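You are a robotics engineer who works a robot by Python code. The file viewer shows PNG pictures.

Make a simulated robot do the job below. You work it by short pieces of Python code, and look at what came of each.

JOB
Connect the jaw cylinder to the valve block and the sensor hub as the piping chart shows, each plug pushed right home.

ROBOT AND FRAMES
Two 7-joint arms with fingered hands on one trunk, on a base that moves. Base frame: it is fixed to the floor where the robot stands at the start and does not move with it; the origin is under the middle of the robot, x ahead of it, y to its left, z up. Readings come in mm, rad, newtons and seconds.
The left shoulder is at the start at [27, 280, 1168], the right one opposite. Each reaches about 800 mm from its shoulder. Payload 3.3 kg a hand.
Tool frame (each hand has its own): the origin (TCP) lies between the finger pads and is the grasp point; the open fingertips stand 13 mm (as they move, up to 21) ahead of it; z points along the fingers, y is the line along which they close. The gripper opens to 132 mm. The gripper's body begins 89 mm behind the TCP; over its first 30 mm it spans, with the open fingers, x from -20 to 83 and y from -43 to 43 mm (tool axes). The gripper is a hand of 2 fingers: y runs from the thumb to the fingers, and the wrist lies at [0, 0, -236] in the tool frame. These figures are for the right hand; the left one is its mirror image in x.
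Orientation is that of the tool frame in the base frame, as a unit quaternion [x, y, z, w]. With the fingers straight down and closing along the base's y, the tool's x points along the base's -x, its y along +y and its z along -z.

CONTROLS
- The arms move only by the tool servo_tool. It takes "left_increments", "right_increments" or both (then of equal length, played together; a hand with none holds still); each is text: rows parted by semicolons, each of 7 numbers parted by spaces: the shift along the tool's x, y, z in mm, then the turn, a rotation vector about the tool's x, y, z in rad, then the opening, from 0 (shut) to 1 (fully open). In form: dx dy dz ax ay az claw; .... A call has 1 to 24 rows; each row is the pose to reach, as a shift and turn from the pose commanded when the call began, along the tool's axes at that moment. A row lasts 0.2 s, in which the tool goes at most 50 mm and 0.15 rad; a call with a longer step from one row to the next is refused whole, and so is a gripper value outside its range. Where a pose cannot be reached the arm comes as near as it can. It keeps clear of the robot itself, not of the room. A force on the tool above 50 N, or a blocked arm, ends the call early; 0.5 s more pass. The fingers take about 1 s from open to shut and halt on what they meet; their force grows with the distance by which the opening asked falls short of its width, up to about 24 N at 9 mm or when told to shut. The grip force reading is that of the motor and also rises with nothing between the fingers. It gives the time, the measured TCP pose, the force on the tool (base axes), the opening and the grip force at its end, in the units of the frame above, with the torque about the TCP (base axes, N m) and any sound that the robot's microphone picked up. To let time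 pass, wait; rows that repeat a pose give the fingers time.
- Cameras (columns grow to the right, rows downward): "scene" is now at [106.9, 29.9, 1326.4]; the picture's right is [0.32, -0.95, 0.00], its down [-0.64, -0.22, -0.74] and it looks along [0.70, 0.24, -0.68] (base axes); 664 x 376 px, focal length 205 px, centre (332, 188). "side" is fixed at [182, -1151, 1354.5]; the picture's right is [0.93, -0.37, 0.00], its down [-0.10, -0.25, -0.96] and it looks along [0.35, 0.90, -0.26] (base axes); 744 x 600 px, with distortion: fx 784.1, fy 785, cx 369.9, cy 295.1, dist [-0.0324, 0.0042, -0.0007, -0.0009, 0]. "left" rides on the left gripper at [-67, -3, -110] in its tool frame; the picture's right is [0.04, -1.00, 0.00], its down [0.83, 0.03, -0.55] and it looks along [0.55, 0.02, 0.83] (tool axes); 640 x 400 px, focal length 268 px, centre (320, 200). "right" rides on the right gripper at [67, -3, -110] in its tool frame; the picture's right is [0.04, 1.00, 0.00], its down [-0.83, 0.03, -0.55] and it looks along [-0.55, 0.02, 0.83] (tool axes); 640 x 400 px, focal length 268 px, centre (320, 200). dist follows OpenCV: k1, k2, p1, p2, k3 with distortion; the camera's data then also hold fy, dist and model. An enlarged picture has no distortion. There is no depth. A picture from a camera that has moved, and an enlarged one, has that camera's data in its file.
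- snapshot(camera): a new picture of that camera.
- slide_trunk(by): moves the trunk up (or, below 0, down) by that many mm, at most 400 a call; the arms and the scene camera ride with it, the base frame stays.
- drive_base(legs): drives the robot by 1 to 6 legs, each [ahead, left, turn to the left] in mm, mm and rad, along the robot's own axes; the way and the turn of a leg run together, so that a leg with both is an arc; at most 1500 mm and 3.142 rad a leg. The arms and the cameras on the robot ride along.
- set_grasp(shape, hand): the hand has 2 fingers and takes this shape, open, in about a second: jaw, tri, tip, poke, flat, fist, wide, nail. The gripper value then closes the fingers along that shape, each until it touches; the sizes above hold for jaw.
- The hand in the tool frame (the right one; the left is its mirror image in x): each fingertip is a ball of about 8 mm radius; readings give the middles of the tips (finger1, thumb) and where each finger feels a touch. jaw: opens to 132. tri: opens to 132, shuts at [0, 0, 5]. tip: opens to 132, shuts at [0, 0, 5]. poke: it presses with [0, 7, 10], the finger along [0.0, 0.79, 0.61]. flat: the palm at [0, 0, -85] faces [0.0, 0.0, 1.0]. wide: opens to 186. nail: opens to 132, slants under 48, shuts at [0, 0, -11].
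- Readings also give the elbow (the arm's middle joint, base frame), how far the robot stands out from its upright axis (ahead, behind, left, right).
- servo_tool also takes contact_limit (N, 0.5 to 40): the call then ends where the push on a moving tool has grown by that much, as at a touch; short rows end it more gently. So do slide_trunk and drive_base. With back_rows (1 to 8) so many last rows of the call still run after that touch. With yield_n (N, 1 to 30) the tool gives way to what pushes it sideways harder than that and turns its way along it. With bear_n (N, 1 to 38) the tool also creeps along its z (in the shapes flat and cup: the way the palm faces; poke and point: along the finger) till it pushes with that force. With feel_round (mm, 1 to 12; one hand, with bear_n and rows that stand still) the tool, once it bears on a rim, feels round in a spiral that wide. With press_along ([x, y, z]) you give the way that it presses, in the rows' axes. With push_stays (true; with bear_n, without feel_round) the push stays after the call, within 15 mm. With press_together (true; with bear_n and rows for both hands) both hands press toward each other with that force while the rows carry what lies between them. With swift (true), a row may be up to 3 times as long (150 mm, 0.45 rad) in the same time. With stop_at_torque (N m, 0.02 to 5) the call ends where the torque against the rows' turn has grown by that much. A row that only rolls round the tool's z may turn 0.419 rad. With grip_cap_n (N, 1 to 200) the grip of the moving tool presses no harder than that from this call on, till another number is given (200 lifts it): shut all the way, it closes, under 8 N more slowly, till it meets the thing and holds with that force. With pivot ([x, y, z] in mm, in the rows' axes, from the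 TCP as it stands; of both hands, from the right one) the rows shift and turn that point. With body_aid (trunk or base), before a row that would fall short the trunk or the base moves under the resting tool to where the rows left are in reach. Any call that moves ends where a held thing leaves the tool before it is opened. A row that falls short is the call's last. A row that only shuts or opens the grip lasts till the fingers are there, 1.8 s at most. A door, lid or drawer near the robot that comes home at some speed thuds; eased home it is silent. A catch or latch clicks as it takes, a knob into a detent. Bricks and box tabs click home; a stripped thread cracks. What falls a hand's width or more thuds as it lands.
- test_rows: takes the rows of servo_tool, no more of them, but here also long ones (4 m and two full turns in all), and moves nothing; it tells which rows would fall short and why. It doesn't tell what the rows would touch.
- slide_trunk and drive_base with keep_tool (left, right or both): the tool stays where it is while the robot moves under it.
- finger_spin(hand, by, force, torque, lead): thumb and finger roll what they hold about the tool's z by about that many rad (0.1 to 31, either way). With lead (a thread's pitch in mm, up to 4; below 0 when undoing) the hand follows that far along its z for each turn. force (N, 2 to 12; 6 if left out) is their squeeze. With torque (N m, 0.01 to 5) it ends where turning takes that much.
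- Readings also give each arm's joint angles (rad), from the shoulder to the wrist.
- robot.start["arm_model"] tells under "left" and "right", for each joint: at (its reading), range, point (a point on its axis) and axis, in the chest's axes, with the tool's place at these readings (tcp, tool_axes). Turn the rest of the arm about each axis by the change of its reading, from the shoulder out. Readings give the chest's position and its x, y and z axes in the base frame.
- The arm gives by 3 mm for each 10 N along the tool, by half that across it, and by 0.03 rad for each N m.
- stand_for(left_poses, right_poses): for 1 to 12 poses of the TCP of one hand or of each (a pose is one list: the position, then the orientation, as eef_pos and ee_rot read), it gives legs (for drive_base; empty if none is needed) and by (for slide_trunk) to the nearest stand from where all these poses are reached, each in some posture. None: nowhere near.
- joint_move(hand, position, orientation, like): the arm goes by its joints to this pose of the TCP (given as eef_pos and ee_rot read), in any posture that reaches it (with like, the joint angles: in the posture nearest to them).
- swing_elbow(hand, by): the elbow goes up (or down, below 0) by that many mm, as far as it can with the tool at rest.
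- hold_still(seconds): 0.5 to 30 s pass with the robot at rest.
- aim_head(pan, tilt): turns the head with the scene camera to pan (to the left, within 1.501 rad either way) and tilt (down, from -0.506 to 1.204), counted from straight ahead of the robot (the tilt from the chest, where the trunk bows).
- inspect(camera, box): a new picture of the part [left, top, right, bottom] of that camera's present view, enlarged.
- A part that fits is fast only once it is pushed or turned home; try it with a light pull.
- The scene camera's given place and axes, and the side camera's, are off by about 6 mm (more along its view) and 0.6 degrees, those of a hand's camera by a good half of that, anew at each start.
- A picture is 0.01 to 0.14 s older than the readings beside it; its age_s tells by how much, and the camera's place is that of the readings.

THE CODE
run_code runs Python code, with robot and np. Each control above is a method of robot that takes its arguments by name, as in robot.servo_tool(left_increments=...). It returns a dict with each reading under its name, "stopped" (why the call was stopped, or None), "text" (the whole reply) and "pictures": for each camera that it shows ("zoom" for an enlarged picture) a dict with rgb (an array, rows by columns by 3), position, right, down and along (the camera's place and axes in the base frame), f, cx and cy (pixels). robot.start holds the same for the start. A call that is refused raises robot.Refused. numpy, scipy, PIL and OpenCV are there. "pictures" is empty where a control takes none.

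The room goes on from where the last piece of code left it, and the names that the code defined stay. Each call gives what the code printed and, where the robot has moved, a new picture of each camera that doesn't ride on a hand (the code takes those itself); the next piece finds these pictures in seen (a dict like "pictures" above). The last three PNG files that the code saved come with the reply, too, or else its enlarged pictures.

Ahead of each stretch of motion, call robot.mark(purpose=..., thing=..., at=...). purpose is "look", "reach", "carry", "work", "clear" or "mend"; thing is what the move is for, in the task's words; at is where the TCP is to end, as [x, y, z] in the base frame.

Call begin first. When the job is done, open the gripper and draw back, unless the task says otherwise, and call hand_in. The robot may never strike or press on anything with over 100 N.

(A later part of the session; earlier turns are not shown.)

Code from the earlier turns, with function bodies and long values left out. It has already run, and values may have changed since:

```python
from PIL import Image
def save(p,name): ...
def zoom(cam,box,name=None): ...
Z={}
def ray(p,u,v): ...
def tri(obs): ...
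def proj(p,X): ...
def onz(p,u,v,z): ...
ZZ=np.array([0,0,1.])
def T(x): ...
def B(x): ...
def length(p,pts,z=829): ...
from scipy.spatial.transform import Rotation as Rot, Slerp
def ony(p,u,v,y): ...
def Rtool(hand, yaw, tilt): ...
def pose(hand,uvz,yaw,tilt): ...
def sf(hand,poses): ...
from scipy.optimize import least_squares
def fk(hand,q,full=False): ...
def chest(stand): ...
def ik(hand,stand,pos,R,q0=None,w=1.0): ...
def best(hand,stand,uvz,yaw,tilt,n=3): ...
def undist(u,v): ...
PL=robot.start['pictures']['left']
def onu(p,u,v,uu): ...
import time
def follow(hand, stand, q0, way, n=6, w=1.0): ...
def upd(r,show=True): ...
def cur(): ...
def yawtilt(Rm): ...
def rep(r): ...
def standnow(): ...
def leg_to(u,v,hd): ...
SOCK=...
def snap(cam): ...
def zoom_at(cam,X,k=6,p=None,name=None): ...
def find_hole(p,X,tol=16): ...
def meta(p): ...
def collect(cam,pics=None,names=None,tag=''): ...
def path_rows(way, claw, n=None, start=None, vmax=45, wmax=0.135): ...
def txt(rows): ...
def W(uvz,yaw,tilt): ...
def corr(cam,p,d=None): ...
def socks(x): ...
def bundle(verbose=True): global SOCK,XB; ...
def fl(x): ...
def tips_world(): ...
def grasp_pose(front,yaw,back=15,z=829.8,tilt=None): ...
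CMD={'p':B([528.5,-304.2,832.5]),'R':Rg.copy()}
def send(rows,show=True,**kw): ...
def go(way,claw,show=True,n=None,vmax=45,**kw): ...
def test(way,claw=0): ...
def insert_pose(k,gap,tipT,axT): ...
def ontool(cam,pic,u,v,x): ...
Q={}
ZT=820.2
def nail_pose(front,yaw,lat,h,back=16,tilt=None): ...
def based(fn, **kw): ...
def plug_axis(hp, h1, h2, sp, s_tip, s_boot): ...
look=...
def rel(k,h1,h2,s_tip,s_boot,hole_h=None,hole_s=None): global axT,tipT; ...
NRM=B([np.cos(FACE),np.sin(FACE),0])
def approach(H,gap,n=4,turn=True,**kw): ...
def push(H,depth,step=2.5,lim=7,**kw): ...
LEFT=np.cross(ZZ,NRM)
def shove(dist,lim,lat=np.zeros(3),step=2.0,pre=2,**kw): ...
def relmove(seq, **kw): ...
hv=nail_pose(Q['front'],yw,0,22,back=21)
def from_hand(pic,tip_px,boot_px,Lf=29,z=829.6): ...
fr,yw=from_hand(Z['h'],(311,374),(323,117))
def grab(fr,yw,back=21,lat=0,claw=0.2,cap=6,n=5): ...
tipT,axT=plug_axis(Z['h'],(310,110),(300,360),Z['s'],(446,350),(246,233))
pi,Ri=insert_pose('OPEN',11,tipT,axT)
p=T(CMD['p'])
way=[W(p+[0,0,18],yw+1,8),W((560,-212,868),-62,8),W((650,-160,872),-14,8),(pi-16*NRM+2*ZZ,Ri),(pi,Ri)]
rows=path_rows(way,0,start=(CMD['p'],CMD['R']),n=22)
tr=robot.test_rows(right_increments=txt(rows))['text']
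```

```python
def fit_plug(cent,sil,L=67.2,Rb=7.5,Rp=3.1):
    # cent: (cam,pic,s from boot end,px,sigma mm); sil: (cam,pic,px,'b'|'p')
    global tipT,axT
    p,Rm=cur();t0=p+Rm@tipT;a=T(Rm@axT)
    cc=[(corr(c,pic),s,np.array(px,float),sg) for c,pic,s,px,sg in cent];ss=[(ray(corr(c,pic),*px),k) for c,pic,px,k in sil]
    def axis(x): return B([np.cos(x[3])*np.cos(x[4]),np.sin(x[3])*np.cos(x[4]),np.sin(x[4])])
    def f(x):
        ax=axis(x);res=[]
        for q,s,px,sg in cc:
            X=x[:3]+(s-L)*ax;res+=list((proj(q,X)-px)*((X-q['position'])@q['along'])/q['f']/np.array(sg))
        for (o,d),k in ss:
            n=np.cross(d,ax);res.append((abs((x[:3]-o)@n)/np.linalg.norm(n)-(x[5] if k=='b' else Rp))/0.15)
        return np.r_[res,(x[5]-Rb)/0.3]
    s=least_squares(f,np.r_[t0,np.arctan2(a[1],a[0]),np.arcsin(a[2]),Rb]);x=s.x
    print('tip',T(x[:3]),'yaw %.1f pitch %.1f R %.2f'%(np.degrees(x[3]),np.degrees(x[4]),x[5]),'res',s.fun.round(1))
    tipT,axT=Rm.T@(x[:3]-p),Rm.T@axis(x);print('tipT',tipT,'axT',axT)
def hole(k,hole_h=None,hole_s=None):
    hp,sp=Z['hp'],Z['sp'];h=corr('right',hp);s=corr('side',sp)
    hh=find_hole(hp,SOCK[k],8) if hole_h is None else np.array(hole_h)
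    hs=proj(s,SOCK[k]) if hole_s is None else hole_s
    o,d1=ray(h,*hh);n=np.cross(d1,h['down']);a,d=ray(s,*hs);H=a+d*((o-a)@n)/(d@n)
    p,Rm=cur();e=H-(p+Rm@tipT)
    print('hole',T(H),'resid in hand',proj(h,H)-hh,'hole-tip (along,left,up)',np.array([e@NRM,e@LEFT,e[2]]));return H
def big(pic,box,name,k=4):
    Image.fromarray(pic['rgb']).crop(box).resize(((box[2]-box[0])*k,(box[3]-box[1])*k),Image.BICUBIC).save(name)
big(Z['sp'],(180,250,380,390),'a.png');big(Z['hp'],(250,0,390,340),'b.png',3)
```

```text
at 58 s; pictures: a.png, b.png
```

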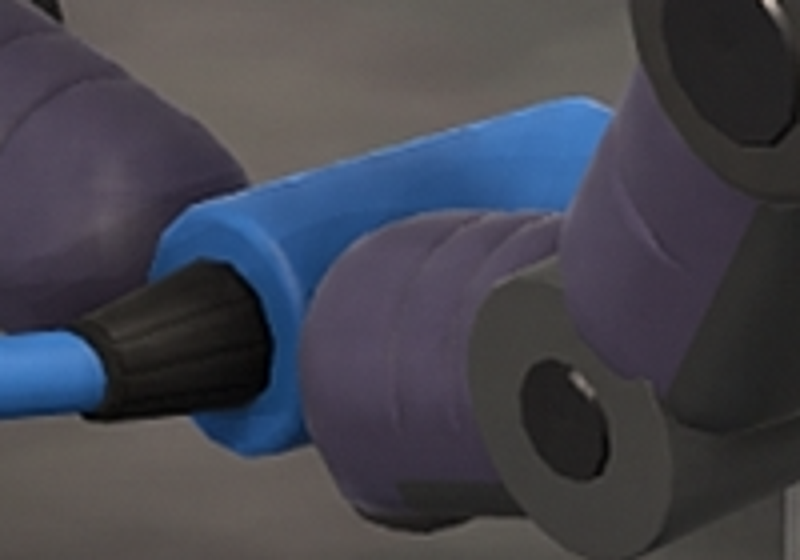

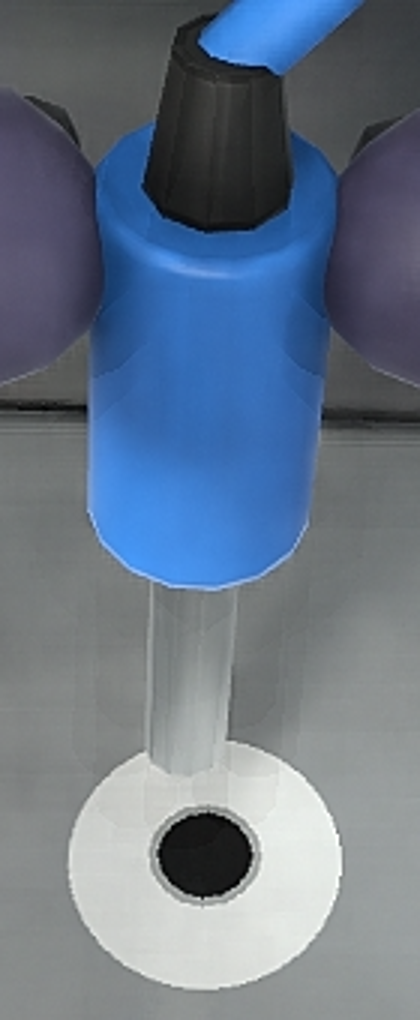

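```python
hp,sp=Z['hp'],Z['sp']
fit_plug([('side',sp,0,(202,342.75),0.4),('right',hp,0,(326.7,16),(0.4,1.0)),('right',hp,67.2,(312,248),(0.3,1.0))],
 [('side',sp,(235,298.5),'b'),('side',sp,(320,274.75),'b'),('side',sp,(247.5,363.75),'b'),('right',hp,(280,116.7),'b'),('right',hp,(279,166.7),'b'),('right',hp,(359.3,110),'b'),('right',hp,(353.3,171.7),'b'),
  ('right',hp,(300,203.3),'p'),('right',hp,(298.7,248.3),'p'),('right',hp,(328.3,203.3),'p'),('right',hp,(325.3,248.3),'p')])
H=hole('OPEN')
print(find_hole(sp,SOCK['SHUT'],8),proj(corr('side',sp),SOCK['SHUT']))
```

```text
tip [ 756.72 -154.    870.65] yaw -1.9 pitch 0.7 R 7.42 res [ 0.5 -0.3 -0.5 -1.3 -0.1 -0.2  0.3  0.   0.2 -0.7  0.6 -0.8  0.4 -0.3 -0.6 -0.9 -0.1 -0.3]
tipT [-51.88  -3.76  -6.48] axT [-0.99 -0.02  0.12]
hole [ 768.15 -152.39  872.55] resid in hand [-0.   -4.03] hole-tip (along,left,up) [11.41  1.75  1.9 ]
[638.23 326.78] [638.78 326.6 ]
at 58 s; pictures: none, as the robot has not moved
```

```python
robot.mark(purpose='work',thing='blue hose plug into OPEN',at=fl(cur()[0]+42*NRM))
r=approach(H,2.0)
hp,sp=look('OPEN',2.4)
p,Rm=cur();e=H-(p+Rm@tipT);print([e@NRM,e@LEFT,e[2]])
big(Z['hp'],(250,150,390,340),'c.png',4)
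```

```text
t 59.7 stop None tcp [ 714.69 -150.01  857.5 ] yaw/tilt/roll [0.42 7.   0.1 ] F [0.03 0.09 0.  ] w 11.7 gf 2.9
  tips [[0.0, 12.6, -11.1], [-0.2, -16.1, -10.9]] q [1.562, 0.915, -1.988, 1.532, -1.068, -0.101, 1.002]
   ['right_touch: [[-0.3, 5.7, -10.9], [0.2, -9.1, -11.7]]', "right joints allow a turn about the tool's z of: [2.094, -4.189]"]
  meas-cmd [-0.17 -1.38 -3.83] [ 2.  2. -5.]
right pred tip [320.36 252.3 ] pred boot [333.36  15.72] pred hole [328.12 268.45] found None
side pred tip [428.03 279.1 ] pred boot [210.3 339.7] pred hole [433.71 266.12] found None
[np.float64(2.718097735567451), np.float64(1.06288539886604), np.float64(2.304850518119224)]
at 60 s; pictures: scene, side, a.png, b.png, c.png
```

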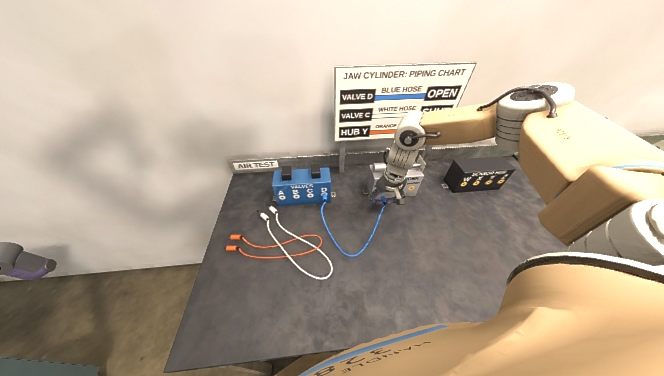

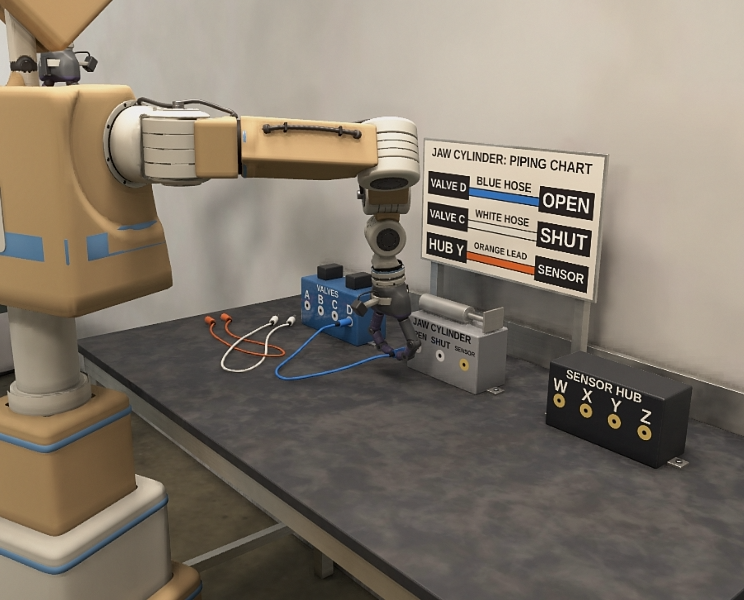

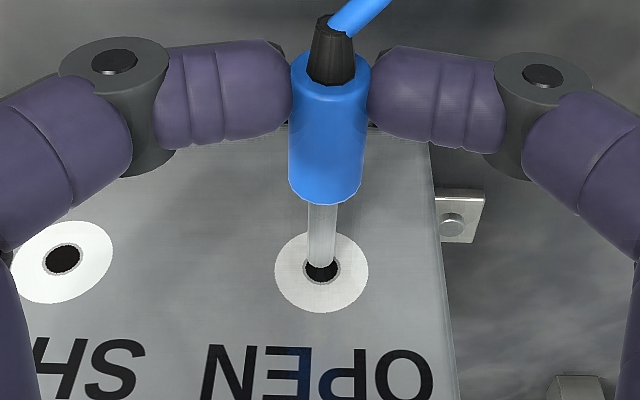

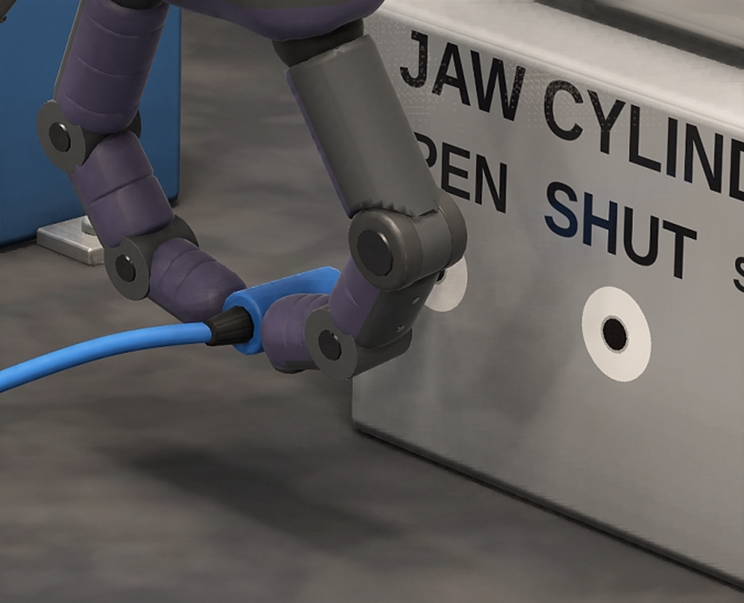

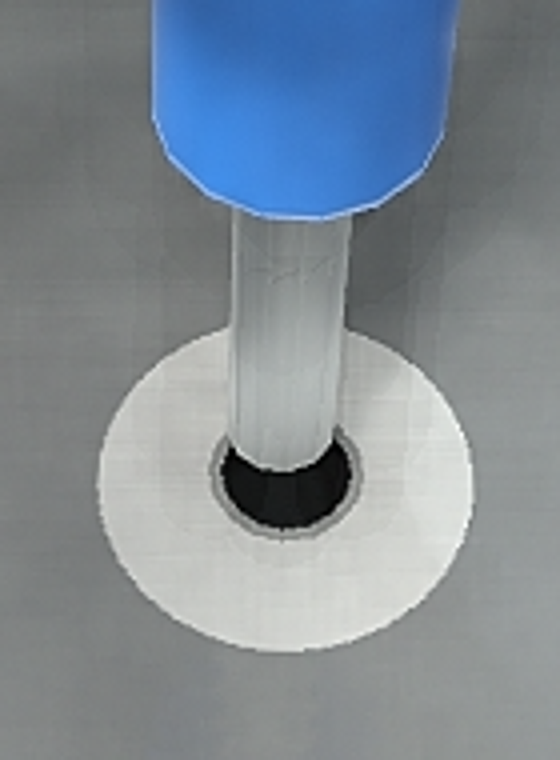

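```python
r=shove(11,5,step=2.5,pre=0)
Z['hp']=zoom('right',[200,140,440,290],'c.png')
if not r['stopped']:
    r=shove(26,20,step=2,pre=2,grip_cap_n=24)
Z['hp']=zoom('right',[200,140,440,290],'a.png');Z['sp']=zoom_at('side',SOCK['OPEN']-20*NRM,8,name='b.png')
print([proj(corr('side',Z['sp']),SOCK['OPEN']-d*NRM) for d in(0,28,38,42)])
```

```text
t 61.2 stop None tcp [ 725.76 -149.43  858.4 ] yaw/tilt/roll [0.53 6.99 0.09] F [ 0.28 -0.41  0.  ] w 11.7 gf 3.0
  tips [[0.0, 12.6, -11.1], [-0.2, -16.1, -10.9]] q [1.559, 0.894, -1.988, 1.471, -1.063, -0.075, 0.969]
   ['right_touch: [[-0.2, 5.7, -11.8], [-0.2, -8.9, -11.7]]', "right joints allow a turn about the tool's z of: [2.094, -4.189]"]
  meas-cmd [-0.1  -0.67 -2.93] [ 1.  2. -3.]
  tip depth 8.350976518404295
t 64.5 stop None tcp [ 748.81 -150.28  857.6 ] yaw/tilt/roll [ 0.53  6.86 -0.  ] F [-10.18  -0.14   1.  ] w 9.6 gf 24.3
  tips [[-0.1, 10.6, -12.2], [-0.2, -13.4, -13.0]] q [1.548, 0.829, -1.991, 1.309, -1.056, -0.005, 0.892]
   ['right_touch: [[-0.3, 6.2, -12.1], [-0.4, -8.7, -12.0]]', "right joints allow a turn about the tool's z of: [2.269, -4.014]", 'heard: snap']
  meas-cmd [-3.05 -1.21 -3.73] [-0.  4. -3.]
  tip depth 31.436868664957043
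[array([425.81, 274.12]), array([336.63, 299.15]), array([304.26, 308.23]), array([291.24, 311.89])]
at 65 s; pictures: scene, side, c.png, a.png, b.png
```

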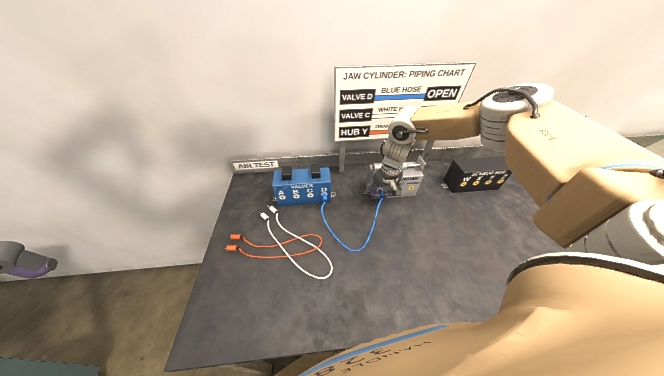

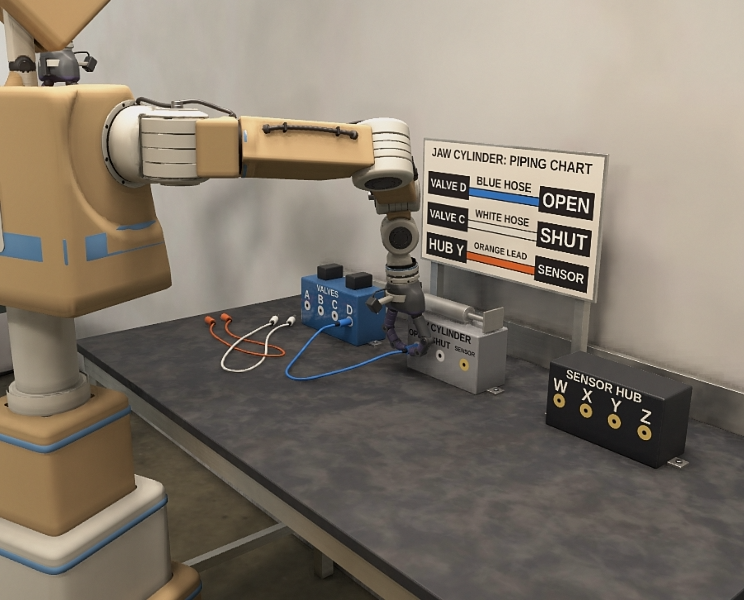

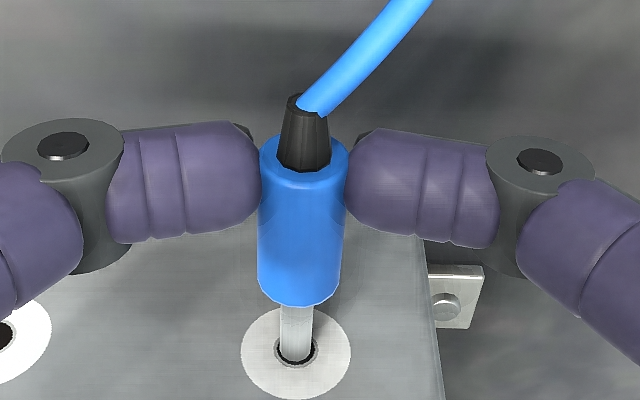

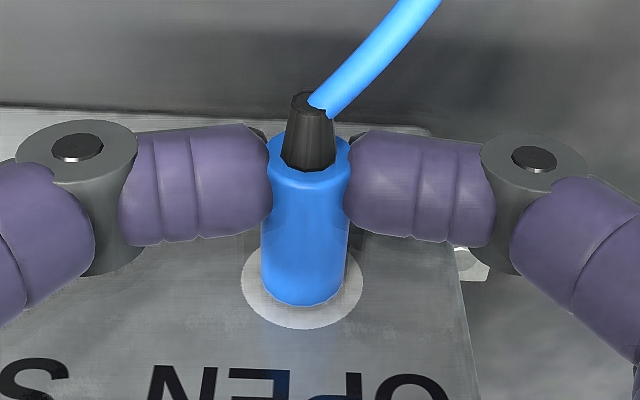

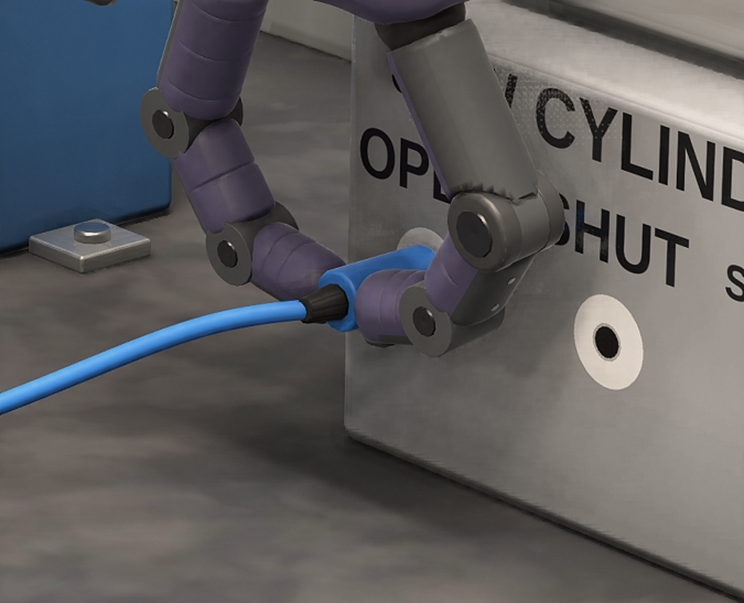

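```python
r=relmove([(-3,0,0,0),(-6,0,0,0),(-6,0,0,0),(-6,0,0,0)])
Z['hp']=zoom('right',[200,140,440,290]);print('hand picture change',np.abs(Z['hp']['rgb'].astype(int)).mean())
Z['cw']=zoom('scene',[215,180,325,242],'a.png');Z['sw']=zoom('side',[250,295,330,360],'b.png');Z['so']=zoom('side',[190,295,270,360],'c.png')
```

```text
t 65.8 stop None tcp [ 748.24 -150.41  858.2 ] yaw/tilt/roll [0.42 7.11 0.08] F [2.22 0.62 0.7 ] w 9.7 gf 18.8
  tips [[0.2, 10.1, -10.5], [0.4, -13.9, -11.4]] q [1.552, 0.843, -1.986, 1.337, -1.058, -0.019, 0.902]
   ['right_mean force: [1.61, 0.92, 1.0]', 'right_touch: [[0.3, 6.1, -10.1], [-0.1, -9.8, -12.5]]', "right joints allow a turn about the tool's z of: [2.269, -4.014]"]
  meas-cmd [ 2.38 -1.4  -3.13] [ 1.  0. -5.]
hand picture change 93.19725130208333
at 66 s; pictures: scene, side, a.png, b.png, c.png
```

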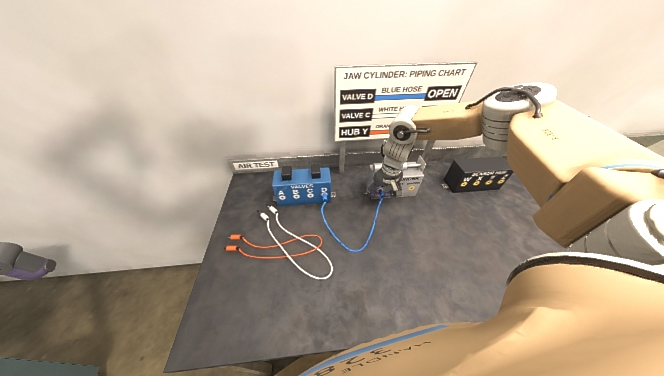

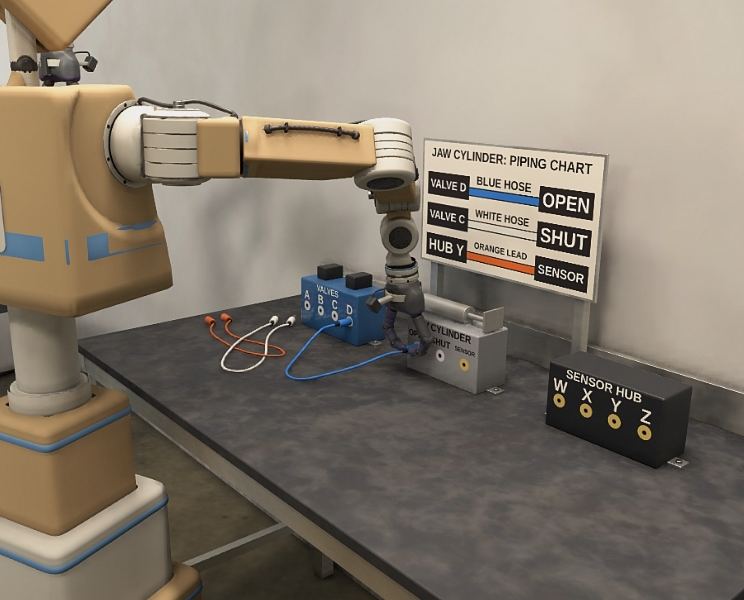

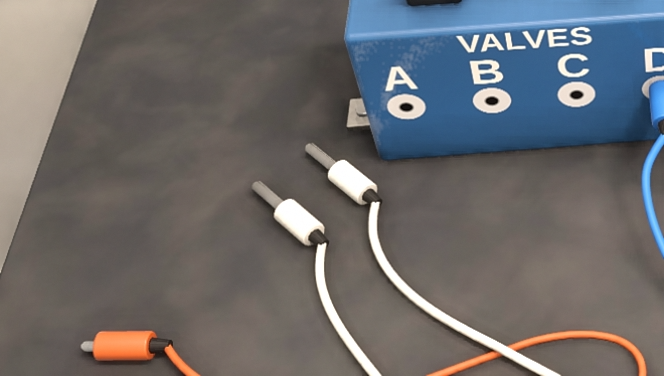

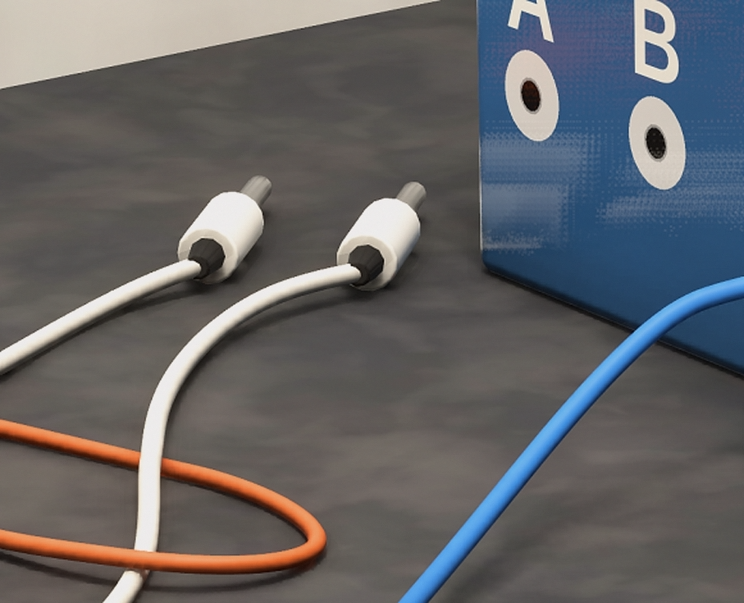

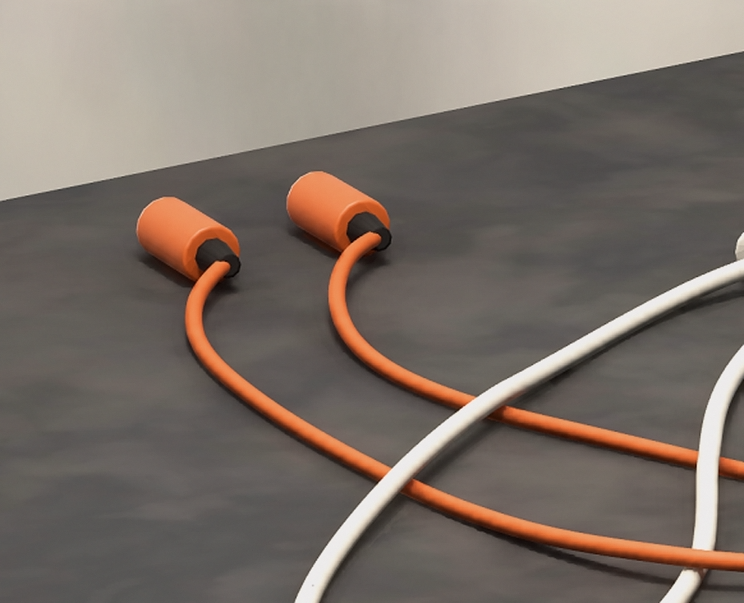

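```python
c=corr('scene',Z['cw']);s=corr('side',Z['sw']);so=corr('side',Z['so'])
Wp={}
for nm,a,b in [('w1tip',(254,184),(261,184)),('w1boot',(323,241),(202,266)),('w2tip',(307,146),(416,189)),('w2boot',(377,200),(362,270)),('corner',(381,159),(484,267))]:
    x,e=tri([(c,*a),(s,*b)]);Wp[nm]=T(x);print(nm,T(x),e)
for k in('w1','w2'):
    ax=Wp[k+'tip']-Wp[k+'boot'];Ln=np.linalg.norm(ax);print(k,Ln,np.degrees(np.arctan2(ax[1],ax[0])),'front',Wp[k+'boot']+ax/Ln*38)
x,e=tri([(c,170,345),(so,380,239)]);print('o2boot',T(x),e,'o2tip',T(onz(c,82,346,x[2])),'o2front',T(onz(c,97,346,x[2])))
print('cart',onz(PL,92,122,0),onz(PL,82,300,800),onz(PL,82,300,900))
t0=time.time()
tg={'w1':((708,278,818),48),'o1':((592,360,818),92),'w2':((690,175,818),50),'C':((755,103,860),0),'SHUT':((750,-211,860),0)}
for stand in [(175,130,40,0),(175,130,40,40),(175,130,48,30),(175,165,45,30),(178,100,45,30)]:
    out=[]
    for k,(p_,yaw) in tg.items():
        q,e,mg=ik('right',stand,B(p_),Rtool('right',np.radians(yaw),np.radians(9 if yaw else 6)),np.array([1.6,0.3,-1.9,1.0,-1.1,0,0.8]) if k!='SHUT' else np.array([1.3,1.4,-1.5,1.8,-1.1,-.3,0.9]))
        out.append(f"{k}:{'%.2f'%mg.min() if e<1 else 'X%d'%e}j{mg.argmin()+1}(q4 {q[3]:.2f})")
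    u_,v_,hd=stand[:3];print(stand,' '.join(out),'leg %.0f'%((346-u_)*np.cos(np.radians(hd))+(382-v_)*np.sin(np.radians(hd))-245))
print(time.time()-t0)
```

```text
w1tip [760.71 299.46 829.73] [0.42 0.42]
w1boot [713.91 254.3  829.19] [0.01 0.01]
w2tip [787.26 271.22 829.94] [0.55 0.55]
w2boot [739.85 225.38 830.03] [0.14 0.14]
corner [776.65 227.02 823.22] [0.14 0.14]
w1 65.03998378732516 43.97803589745246 front [741.25 280.69 829.5 ]
w2 65.946570088806 44.034672279518595 front [767.17 251.8  829.98]
o2boot [654.09 328.72 829.45] [0.23 0.23] o2tip [658.44 375.58 829.45] o2front [657.55 367.58 829.45]
cart [ -18.62 1318.09    0.  ] [-289.3   911.83  800.  ] [-156.98  764.71  900.  ]
(175, 130, 40, 0) w1:0.36j5(q4 1.28) o1:0.39j5(q4 1.25) w2:0.35j5(q4 1.78) C:0.25j5(q4 1.64) SHUT:0.58j2(q4 1.79) leg 48
(175, 130, 40, 40) w1:0.37j5(q4 1.19) o1:0.39j5(q4 1.16) w2:0.37j5(q4 1.70) C:0.28j5(q4 1.59) SHUT:0.57j5(q4 1.73) leg 48
(175, 130, 48, 30) w1:0.37j5(q4 1.48) o1:0.41j5(q4 1.46) w2:0.34j5(q4 1.91) C:0.21j5(q4 1.80) SHUT:0.52j2(q4 1.82) leg 57
(175, 165, 45, 30) w1:0.37j5(q4 1.54) o1:0.41j5(q4 1.56) w2:0.33j5(q4 1.94) C:0.21j5(q4 1.80) SHUT:0.57j2(q4 1.72) leg 29
(178, 100, 45, 30) w1:0.37j5(q4 1.25) o1:0.39j5(q4 1.17) w2:0.36j5(q4 1.77) C:0.26j5(q4 1.67) SHUT:0.59j2(q4 1.87) leg 73
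8.18552041053772
at 66 s; pictures: none, as the robot has not moved
```

```python
for stand in [(175,125,40,92)]:
    for k,(p_,yaw) in tg.items():
        q,e,mg=ik('right',stand,B(p_),Rtool('right',np.radians(yaw),np.radians(10 if yaw else 7)),np.array([1.6,0.3,-1.9,1.0,-1.1,0,0.8]) if k!='SHUT' else np.array([1.3,1.4,-1.5,1.8,-1.1,-.3,0.9]))
        print(k,round(e,1),round(mg.min(),2),q)
p=T(CMD['p'])
robot.mark(purpose='clear',thing='blue hose plug in OPEN',at=fl(B([640,-50,905])))
r=relmove([(1.5,0,0,0.12),(1.5,0,0,0.2)],show=False)
r=go([W(p+[-14,0,24],1,7),W((690,-115,903),10,9),W((640,-50,905),24,10)],0.2)
robot.mark(purpose='reach',thing='white hose plug',at=fl(B([722,268,825])))
r=based(robot.drive_base,legs=[leg_to(175,125,40)])
Z['sD']=zoom_at('side',SOCK['D']-20*NRM,8,name='a.png');Z['sO']=zoom_at('side',SOCK['OPEN']-20*NRM,8,name='b.png')
for k,n in(('sD','D'),('sO','OPEN')):print([proj(corr('side',Z[k]),SOCK[n]-d*NRM) for d in(0,28,38)])
save(snap('right'),'c.png')
```

```text
w1 0.0 0.4 [ 1.38  0.31 -1.79  1.02 -1.07 -0.13  0.57]
o1 0.0 0.4 [ 1.37  0.05 -1.8   0.96 -1.07 -0.06  0.01]
w2 0.0 0.42 [ 1.37  0.7  -1.8   1.57 -1.05 -0.29  0.66]
C 0.0 0.33 [ 1.58  0.79 -1.96  1.5  -1.14 -0.11  1.41]
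SHUT 0.0 0.65 [ 0.29  1.71 -0.92  1.67 -0.82 -0.    0.74]
t 69.0 stop None tcp [641.15 -50.2  903.6 ] yaw/tilt/roll [23.9   9.93  0.19] F [ 0.51 -0.07  0.  ] w 26.8 gf 0.0
  tips [[-0.1, 21.3, -10.7], [0.0, -21.9, -11.9]] q [1.648, 0.81, -1.932, 1.962, -1.18, -0.23, 1.093]
   ["right joints allow a turn about the tool's z of: [1.92, -4.189]"]
  meas-cmd [ 1.15 -0.2  -1.4 ] [ 3.  2. -2.]
t 70.7 stop None tcp [667.53 138.42 903.6 ] yaw/tilt/roll [41.27  9.74  0.34] F [-0.22  0.29  1.1 ] w 26.8 gf 0.2
  tips [[-0.1, 21.3, -10.7], [0.0, -21.9, -11.9]] q [1.649, 0.812, -1.932, 1.96, -1.178, -0.227, 1.089]
stand [175.  124.5  39.9] [-546.0, 215.0]
[array([426.41, 276.52]), array([339.8 , 296.94]), array([308.42, 304.34])]
[array([425.81, 274.12]), array([336.63, 299.15]), array([304.26, 308.23])]
at 71 s; pictures: scene, side, a.png, b.png, c.png
```

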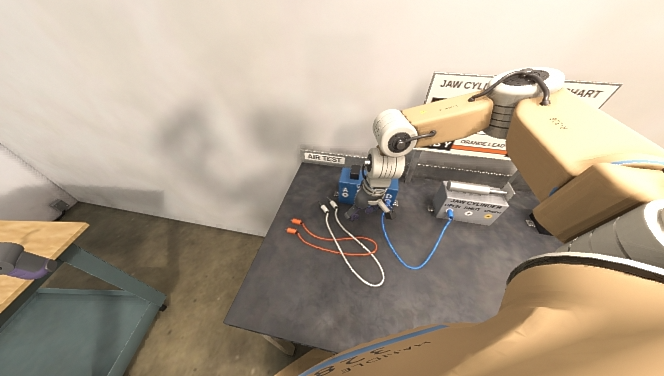

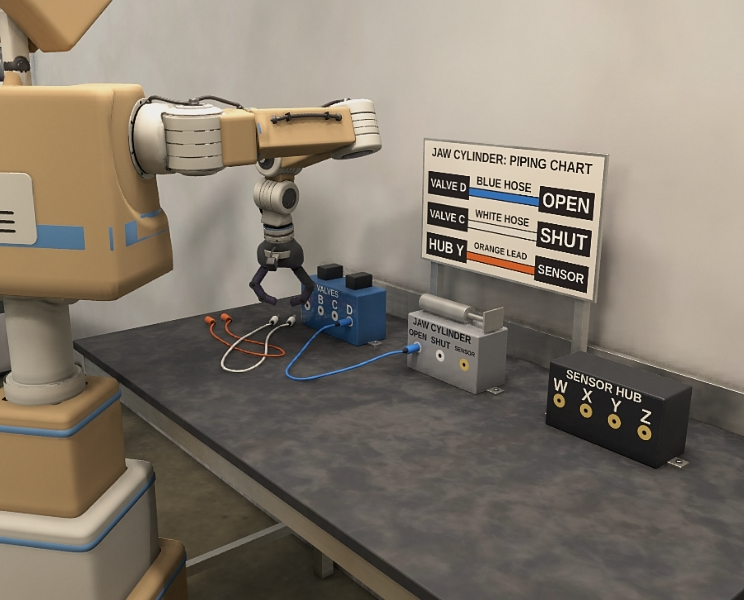

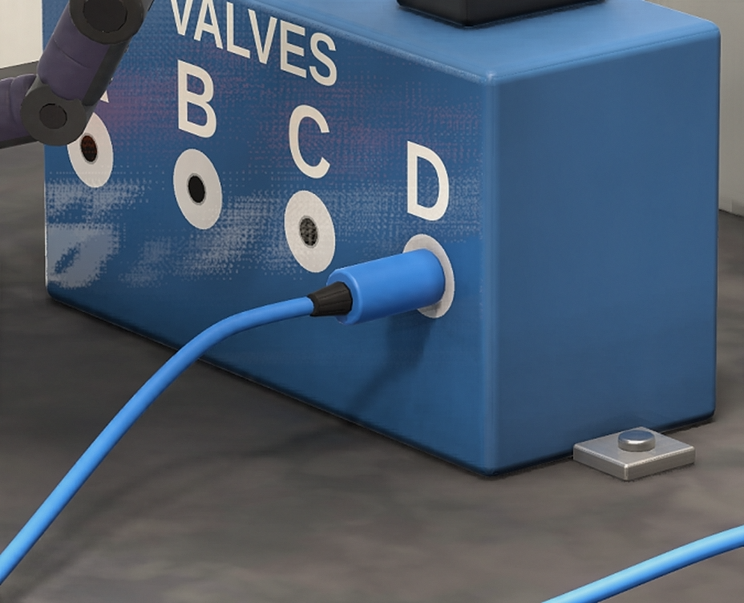

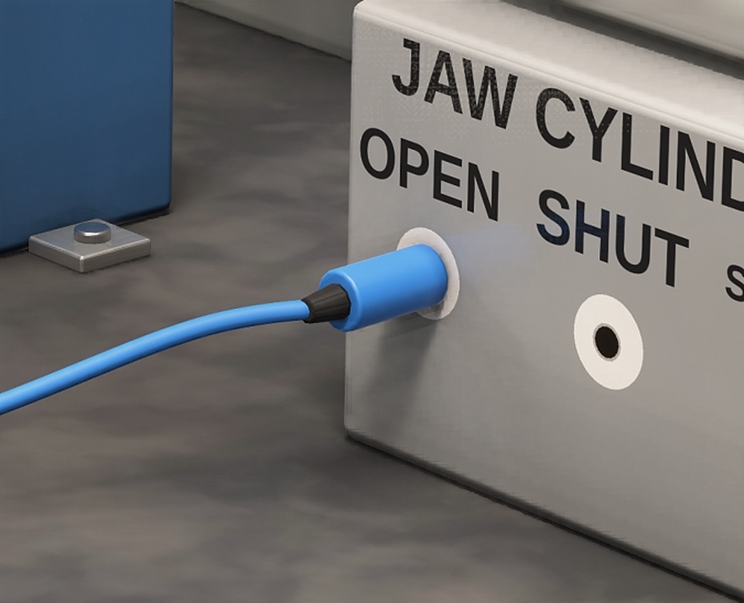

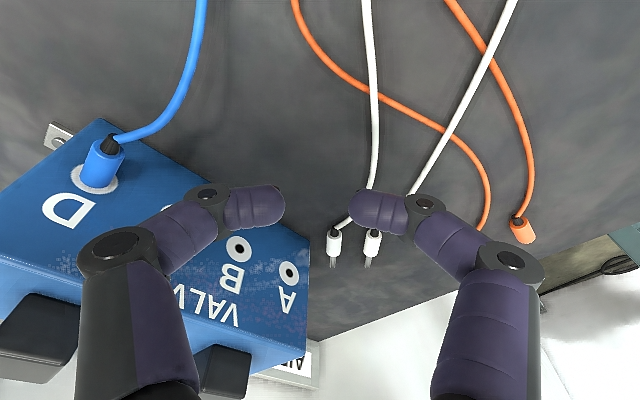

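```python
def thumb_pose(front,yaw,hyaw,tl_lat,h,back=23,tilt=12,half=21.6):
    # thumb's ball at lateral tl_lat (left +) of the plug's axis, hand at yaw hyaw
    c,s=np.cos(np.radians(yaw)),np.sin(np.radians(yaw));tl=np.radians(tilt)
    Rg=Rtool('right',np.radians(hyaw),tl)
    b=np.array([front[0]-back*c-tl_lat*s,front[1]-back*s+tl_lat*c,ZT+8.1*np.cos(tl)+5.5*np.sin(tl)+h])
    return B(b)-Rg@np.array([0,-22.1,-11.0]),Rg
fr=np.array([741.5,281]);yw=44
hv=thumb_pose(fr,yw,36,-14,24)
way=[W((690,232,872),38,11),hv]
test(way,0.2)
robot.mark(purpose='reach',thing='white hose plug',at=fl(hv[0]-22*ZZ))
r=go(way,0.2,n=9,contact_limit=None) if False else go(way,0.2,n=9)
Z['h']=zoom('right',[160,100,440,275],'a.png');Z['s']=zoom_at('side',cur()[0]+30*ZZ,6,name='b.png');Z['c']=zoom_at('scene',cur()[0]+30*ZZ,5,name='c.png')
```

```text
7 every row is in reach
right fingertips at the last pose, as now bent (base frame): [[579.0, 501.0, 852.0], [614.0, 476.0, 852.0]]
t 73.4 stop None tcp [726.17 272.39 840.9 ] yaw/tilt/roll [35.76 12.12  0.22] F [-0.   -0.32 -0.5 ] w 26.8 gf 0.1
  tips [[-0.1, 21.3, -10.7], [0.0, -21.9, -11.9]] q [1.461, 0.318, -1.936, 1.094, -1.021, -0.089, 0.883]
   ["right joints allow a turn about the tool's z of: [5.585, -4.189]"]
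  meas-cmd [ 2.63 -1.79 -1.61] [ 4.  0. -4.]
at 73 s; pictures: scene, side, a.png, b.png, c.png
```

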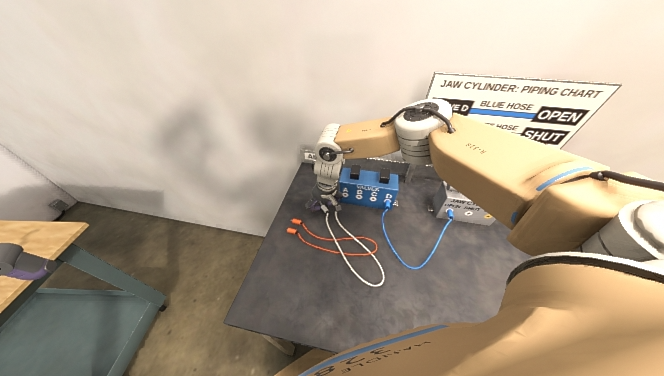

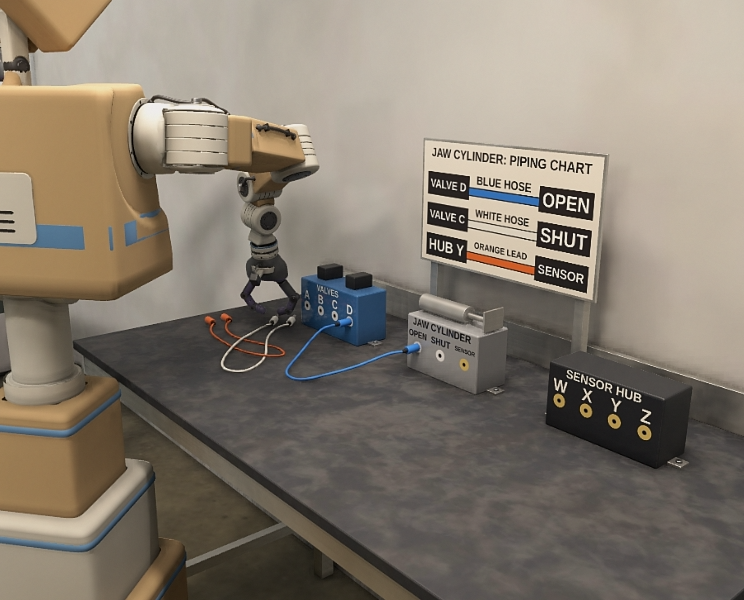

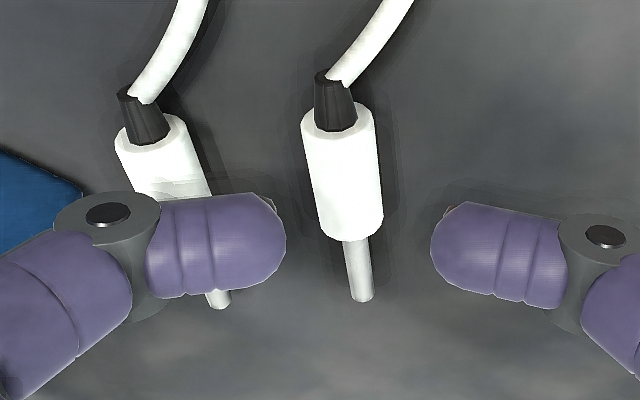

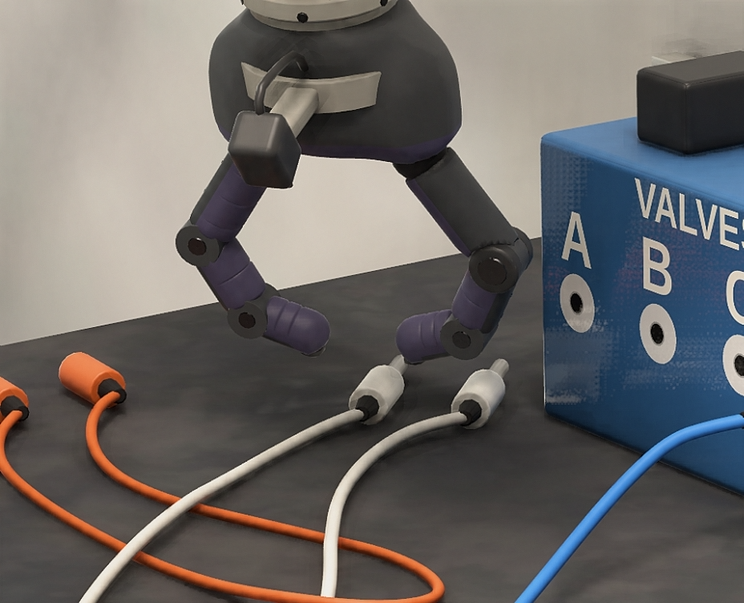

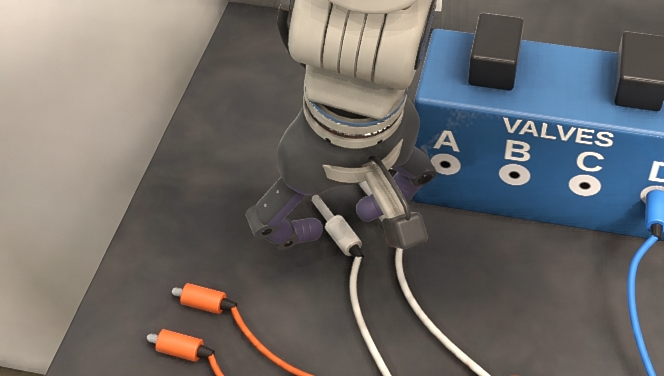

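```python
fr,yw=from_hand(Z['h'],(362,294),(331,78));fr2,yw2=from_hand(Z['h'],(220,301),(133,94))
lat=np.array([-np.sin(np.radians(yw)),np.cos(np.radians(yw)),0]);print('spacing',(fr-fr2)@lat)
def sweep(fr,yw,y0,y1,t0=12,t1=9,back=22,extra=0):
    off=CMD['p']-cur()[0];way=[]
    seq=[(-16,17,0),(-16,11,0),(-12,10,0.15),(-8,8.5,0.35),(-4+extra*.5,5.5,0.6),(-0.5+extra,2.8,0.85),(2+extra,1.2,1)]
    rows=[]
    for l,h_,k in seq:
        w=thumb_pose(fr,yw,y0+(y1-y0)*k,l,h_,back=back,tilt=t0+(t1-t0)*k)
        rows.append(np.r_[CMD['R'].T@(w[0]+off-CMD['p']),Rot.from_matrix(CMD['R'].T@w[1]).as_rotvec(),0.2])
    return send(rows,contact_limit=7)
r=sweep(fr,yw,36,45)
Z['h']=zoom('right',[160,120,440,295],'a.png');Z['s']=zoom_at('side',cur()[0]+30*ZZ,6,name='b.png')
```

```text
front [738.05 276.48 829.6 ] yaw 42.8 len 65.7
front [764.32 248.28 829.6 ] yaw 43.0 len 65.3
spacing 38.542630912642004
t 75.4 stop None tcp [703.51 280.6  819.3 ] yaw/tilt/roll [44.87  9.1   0.3 ] F [ 0.31 -0.32 -0.9 ] w 26.9 gf 0.1
  tips [[-0.1, 21.3, -10.7], [0.0, -21.9, -11.9]] q [1.424, 0.253, -1.974, 1.009, -0.988, -0.007, 0.726]
   ["right joints allow a turn about the tool's z of: [5.411, -4.014]"]
  meas-cmd [-0.   -1.04 -1.7 ] [ 5.  2. -2.]
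at 75 s; pictures: scene, side, a.png, b.png
```

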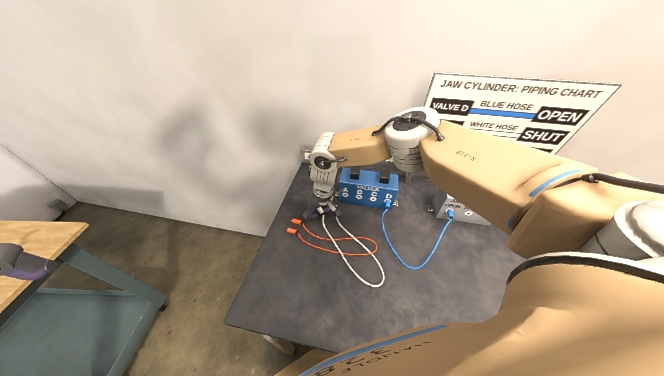

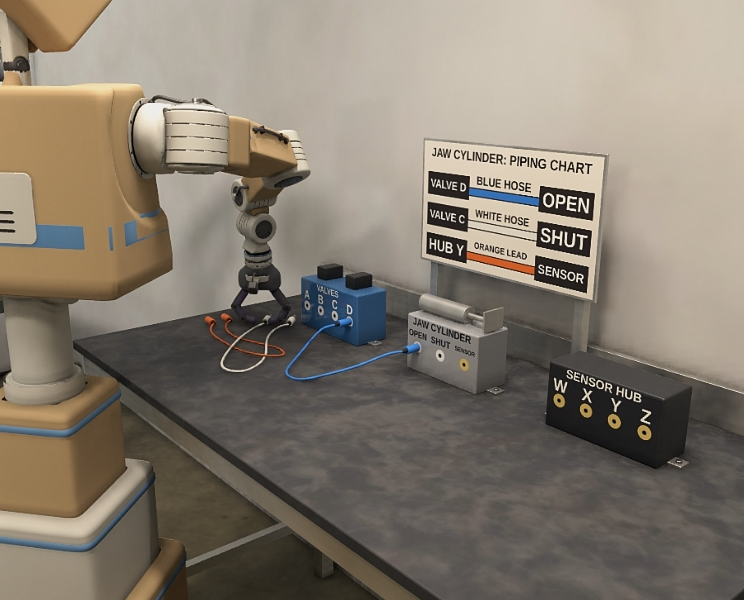

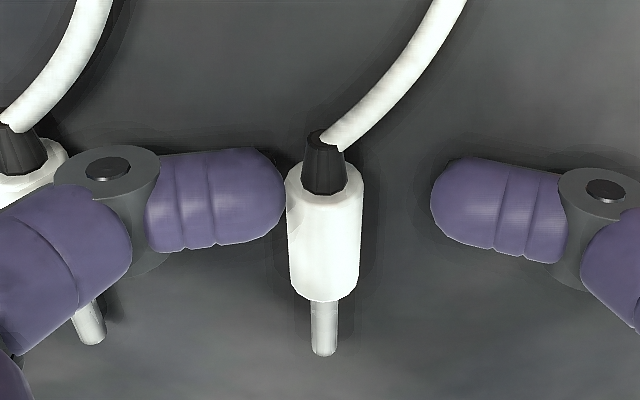

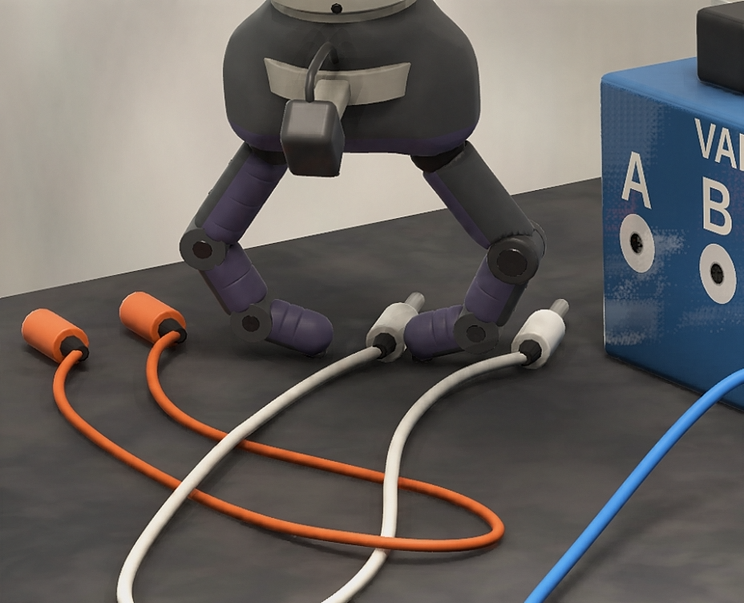

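```python
fr,yw=from_hand(Z['h'],(324,348),(324,139))
TL=9
r=grab(fr,yw,back=20.5,lat=4,n=3,cap=7)
Z['h']=zoom('right',[200,140,440,290],'a.png');Z['s']=zoom_at('side',B(fr),8,name='b.png')
```

```text
front [727.45 290.56 829.6 ] yaw 44.4 len 65.6
t 76.3 stop None tcp [710.91 281.57 817.4 ] yaw/tilt/roll [44.3   9.03  0.25] F [-0.63  0.32  1.5 ] w 26.8 gf 0.0
  tips [[-0.1, 21.3, -10.7], [0.0, -21.9, -11.9]] q [1.419, 0.239, -1.981, 0.956, -0.983, 0.017, 0.707]
   ['right_touch: [[5.0, 16.1, -3.3], [5.2, -16.2, -3.0]]', "right joints allow a turn about the tool's z of: [5.411, -4.014]"]
  meas-cmd [ 0.24 -0.33 -0.8 ] [ 3.  3. -1.]
t 77.6 stop None tcp [711.64 281.85 817.1 ] yaw/tilt/roll [44.3   9.19  0.29] F [ 0.25 -1.46  4.3 ] w 13.8 gf 5.7
  tips [[0.1, 13.2, -11.2], [0.0, -16.0, -11.4]] q [1.417, 0.236, -1.983, 0.948, -0.981, 0.019, 0.703]
   ['right_mean force: [0.08, 0.02, 3.62]', 'right_touch: [[3.3, 6.8, -7.1], [3.4, -9.7, -5.8]]', "right joints allow a turn about the tool's z of: [5.411, -4.014]"]
  meas-cmd [0. 0. 0.] [0. 0. 0.]
at 78 s; pictures: scene, side, a.png, b.png
```

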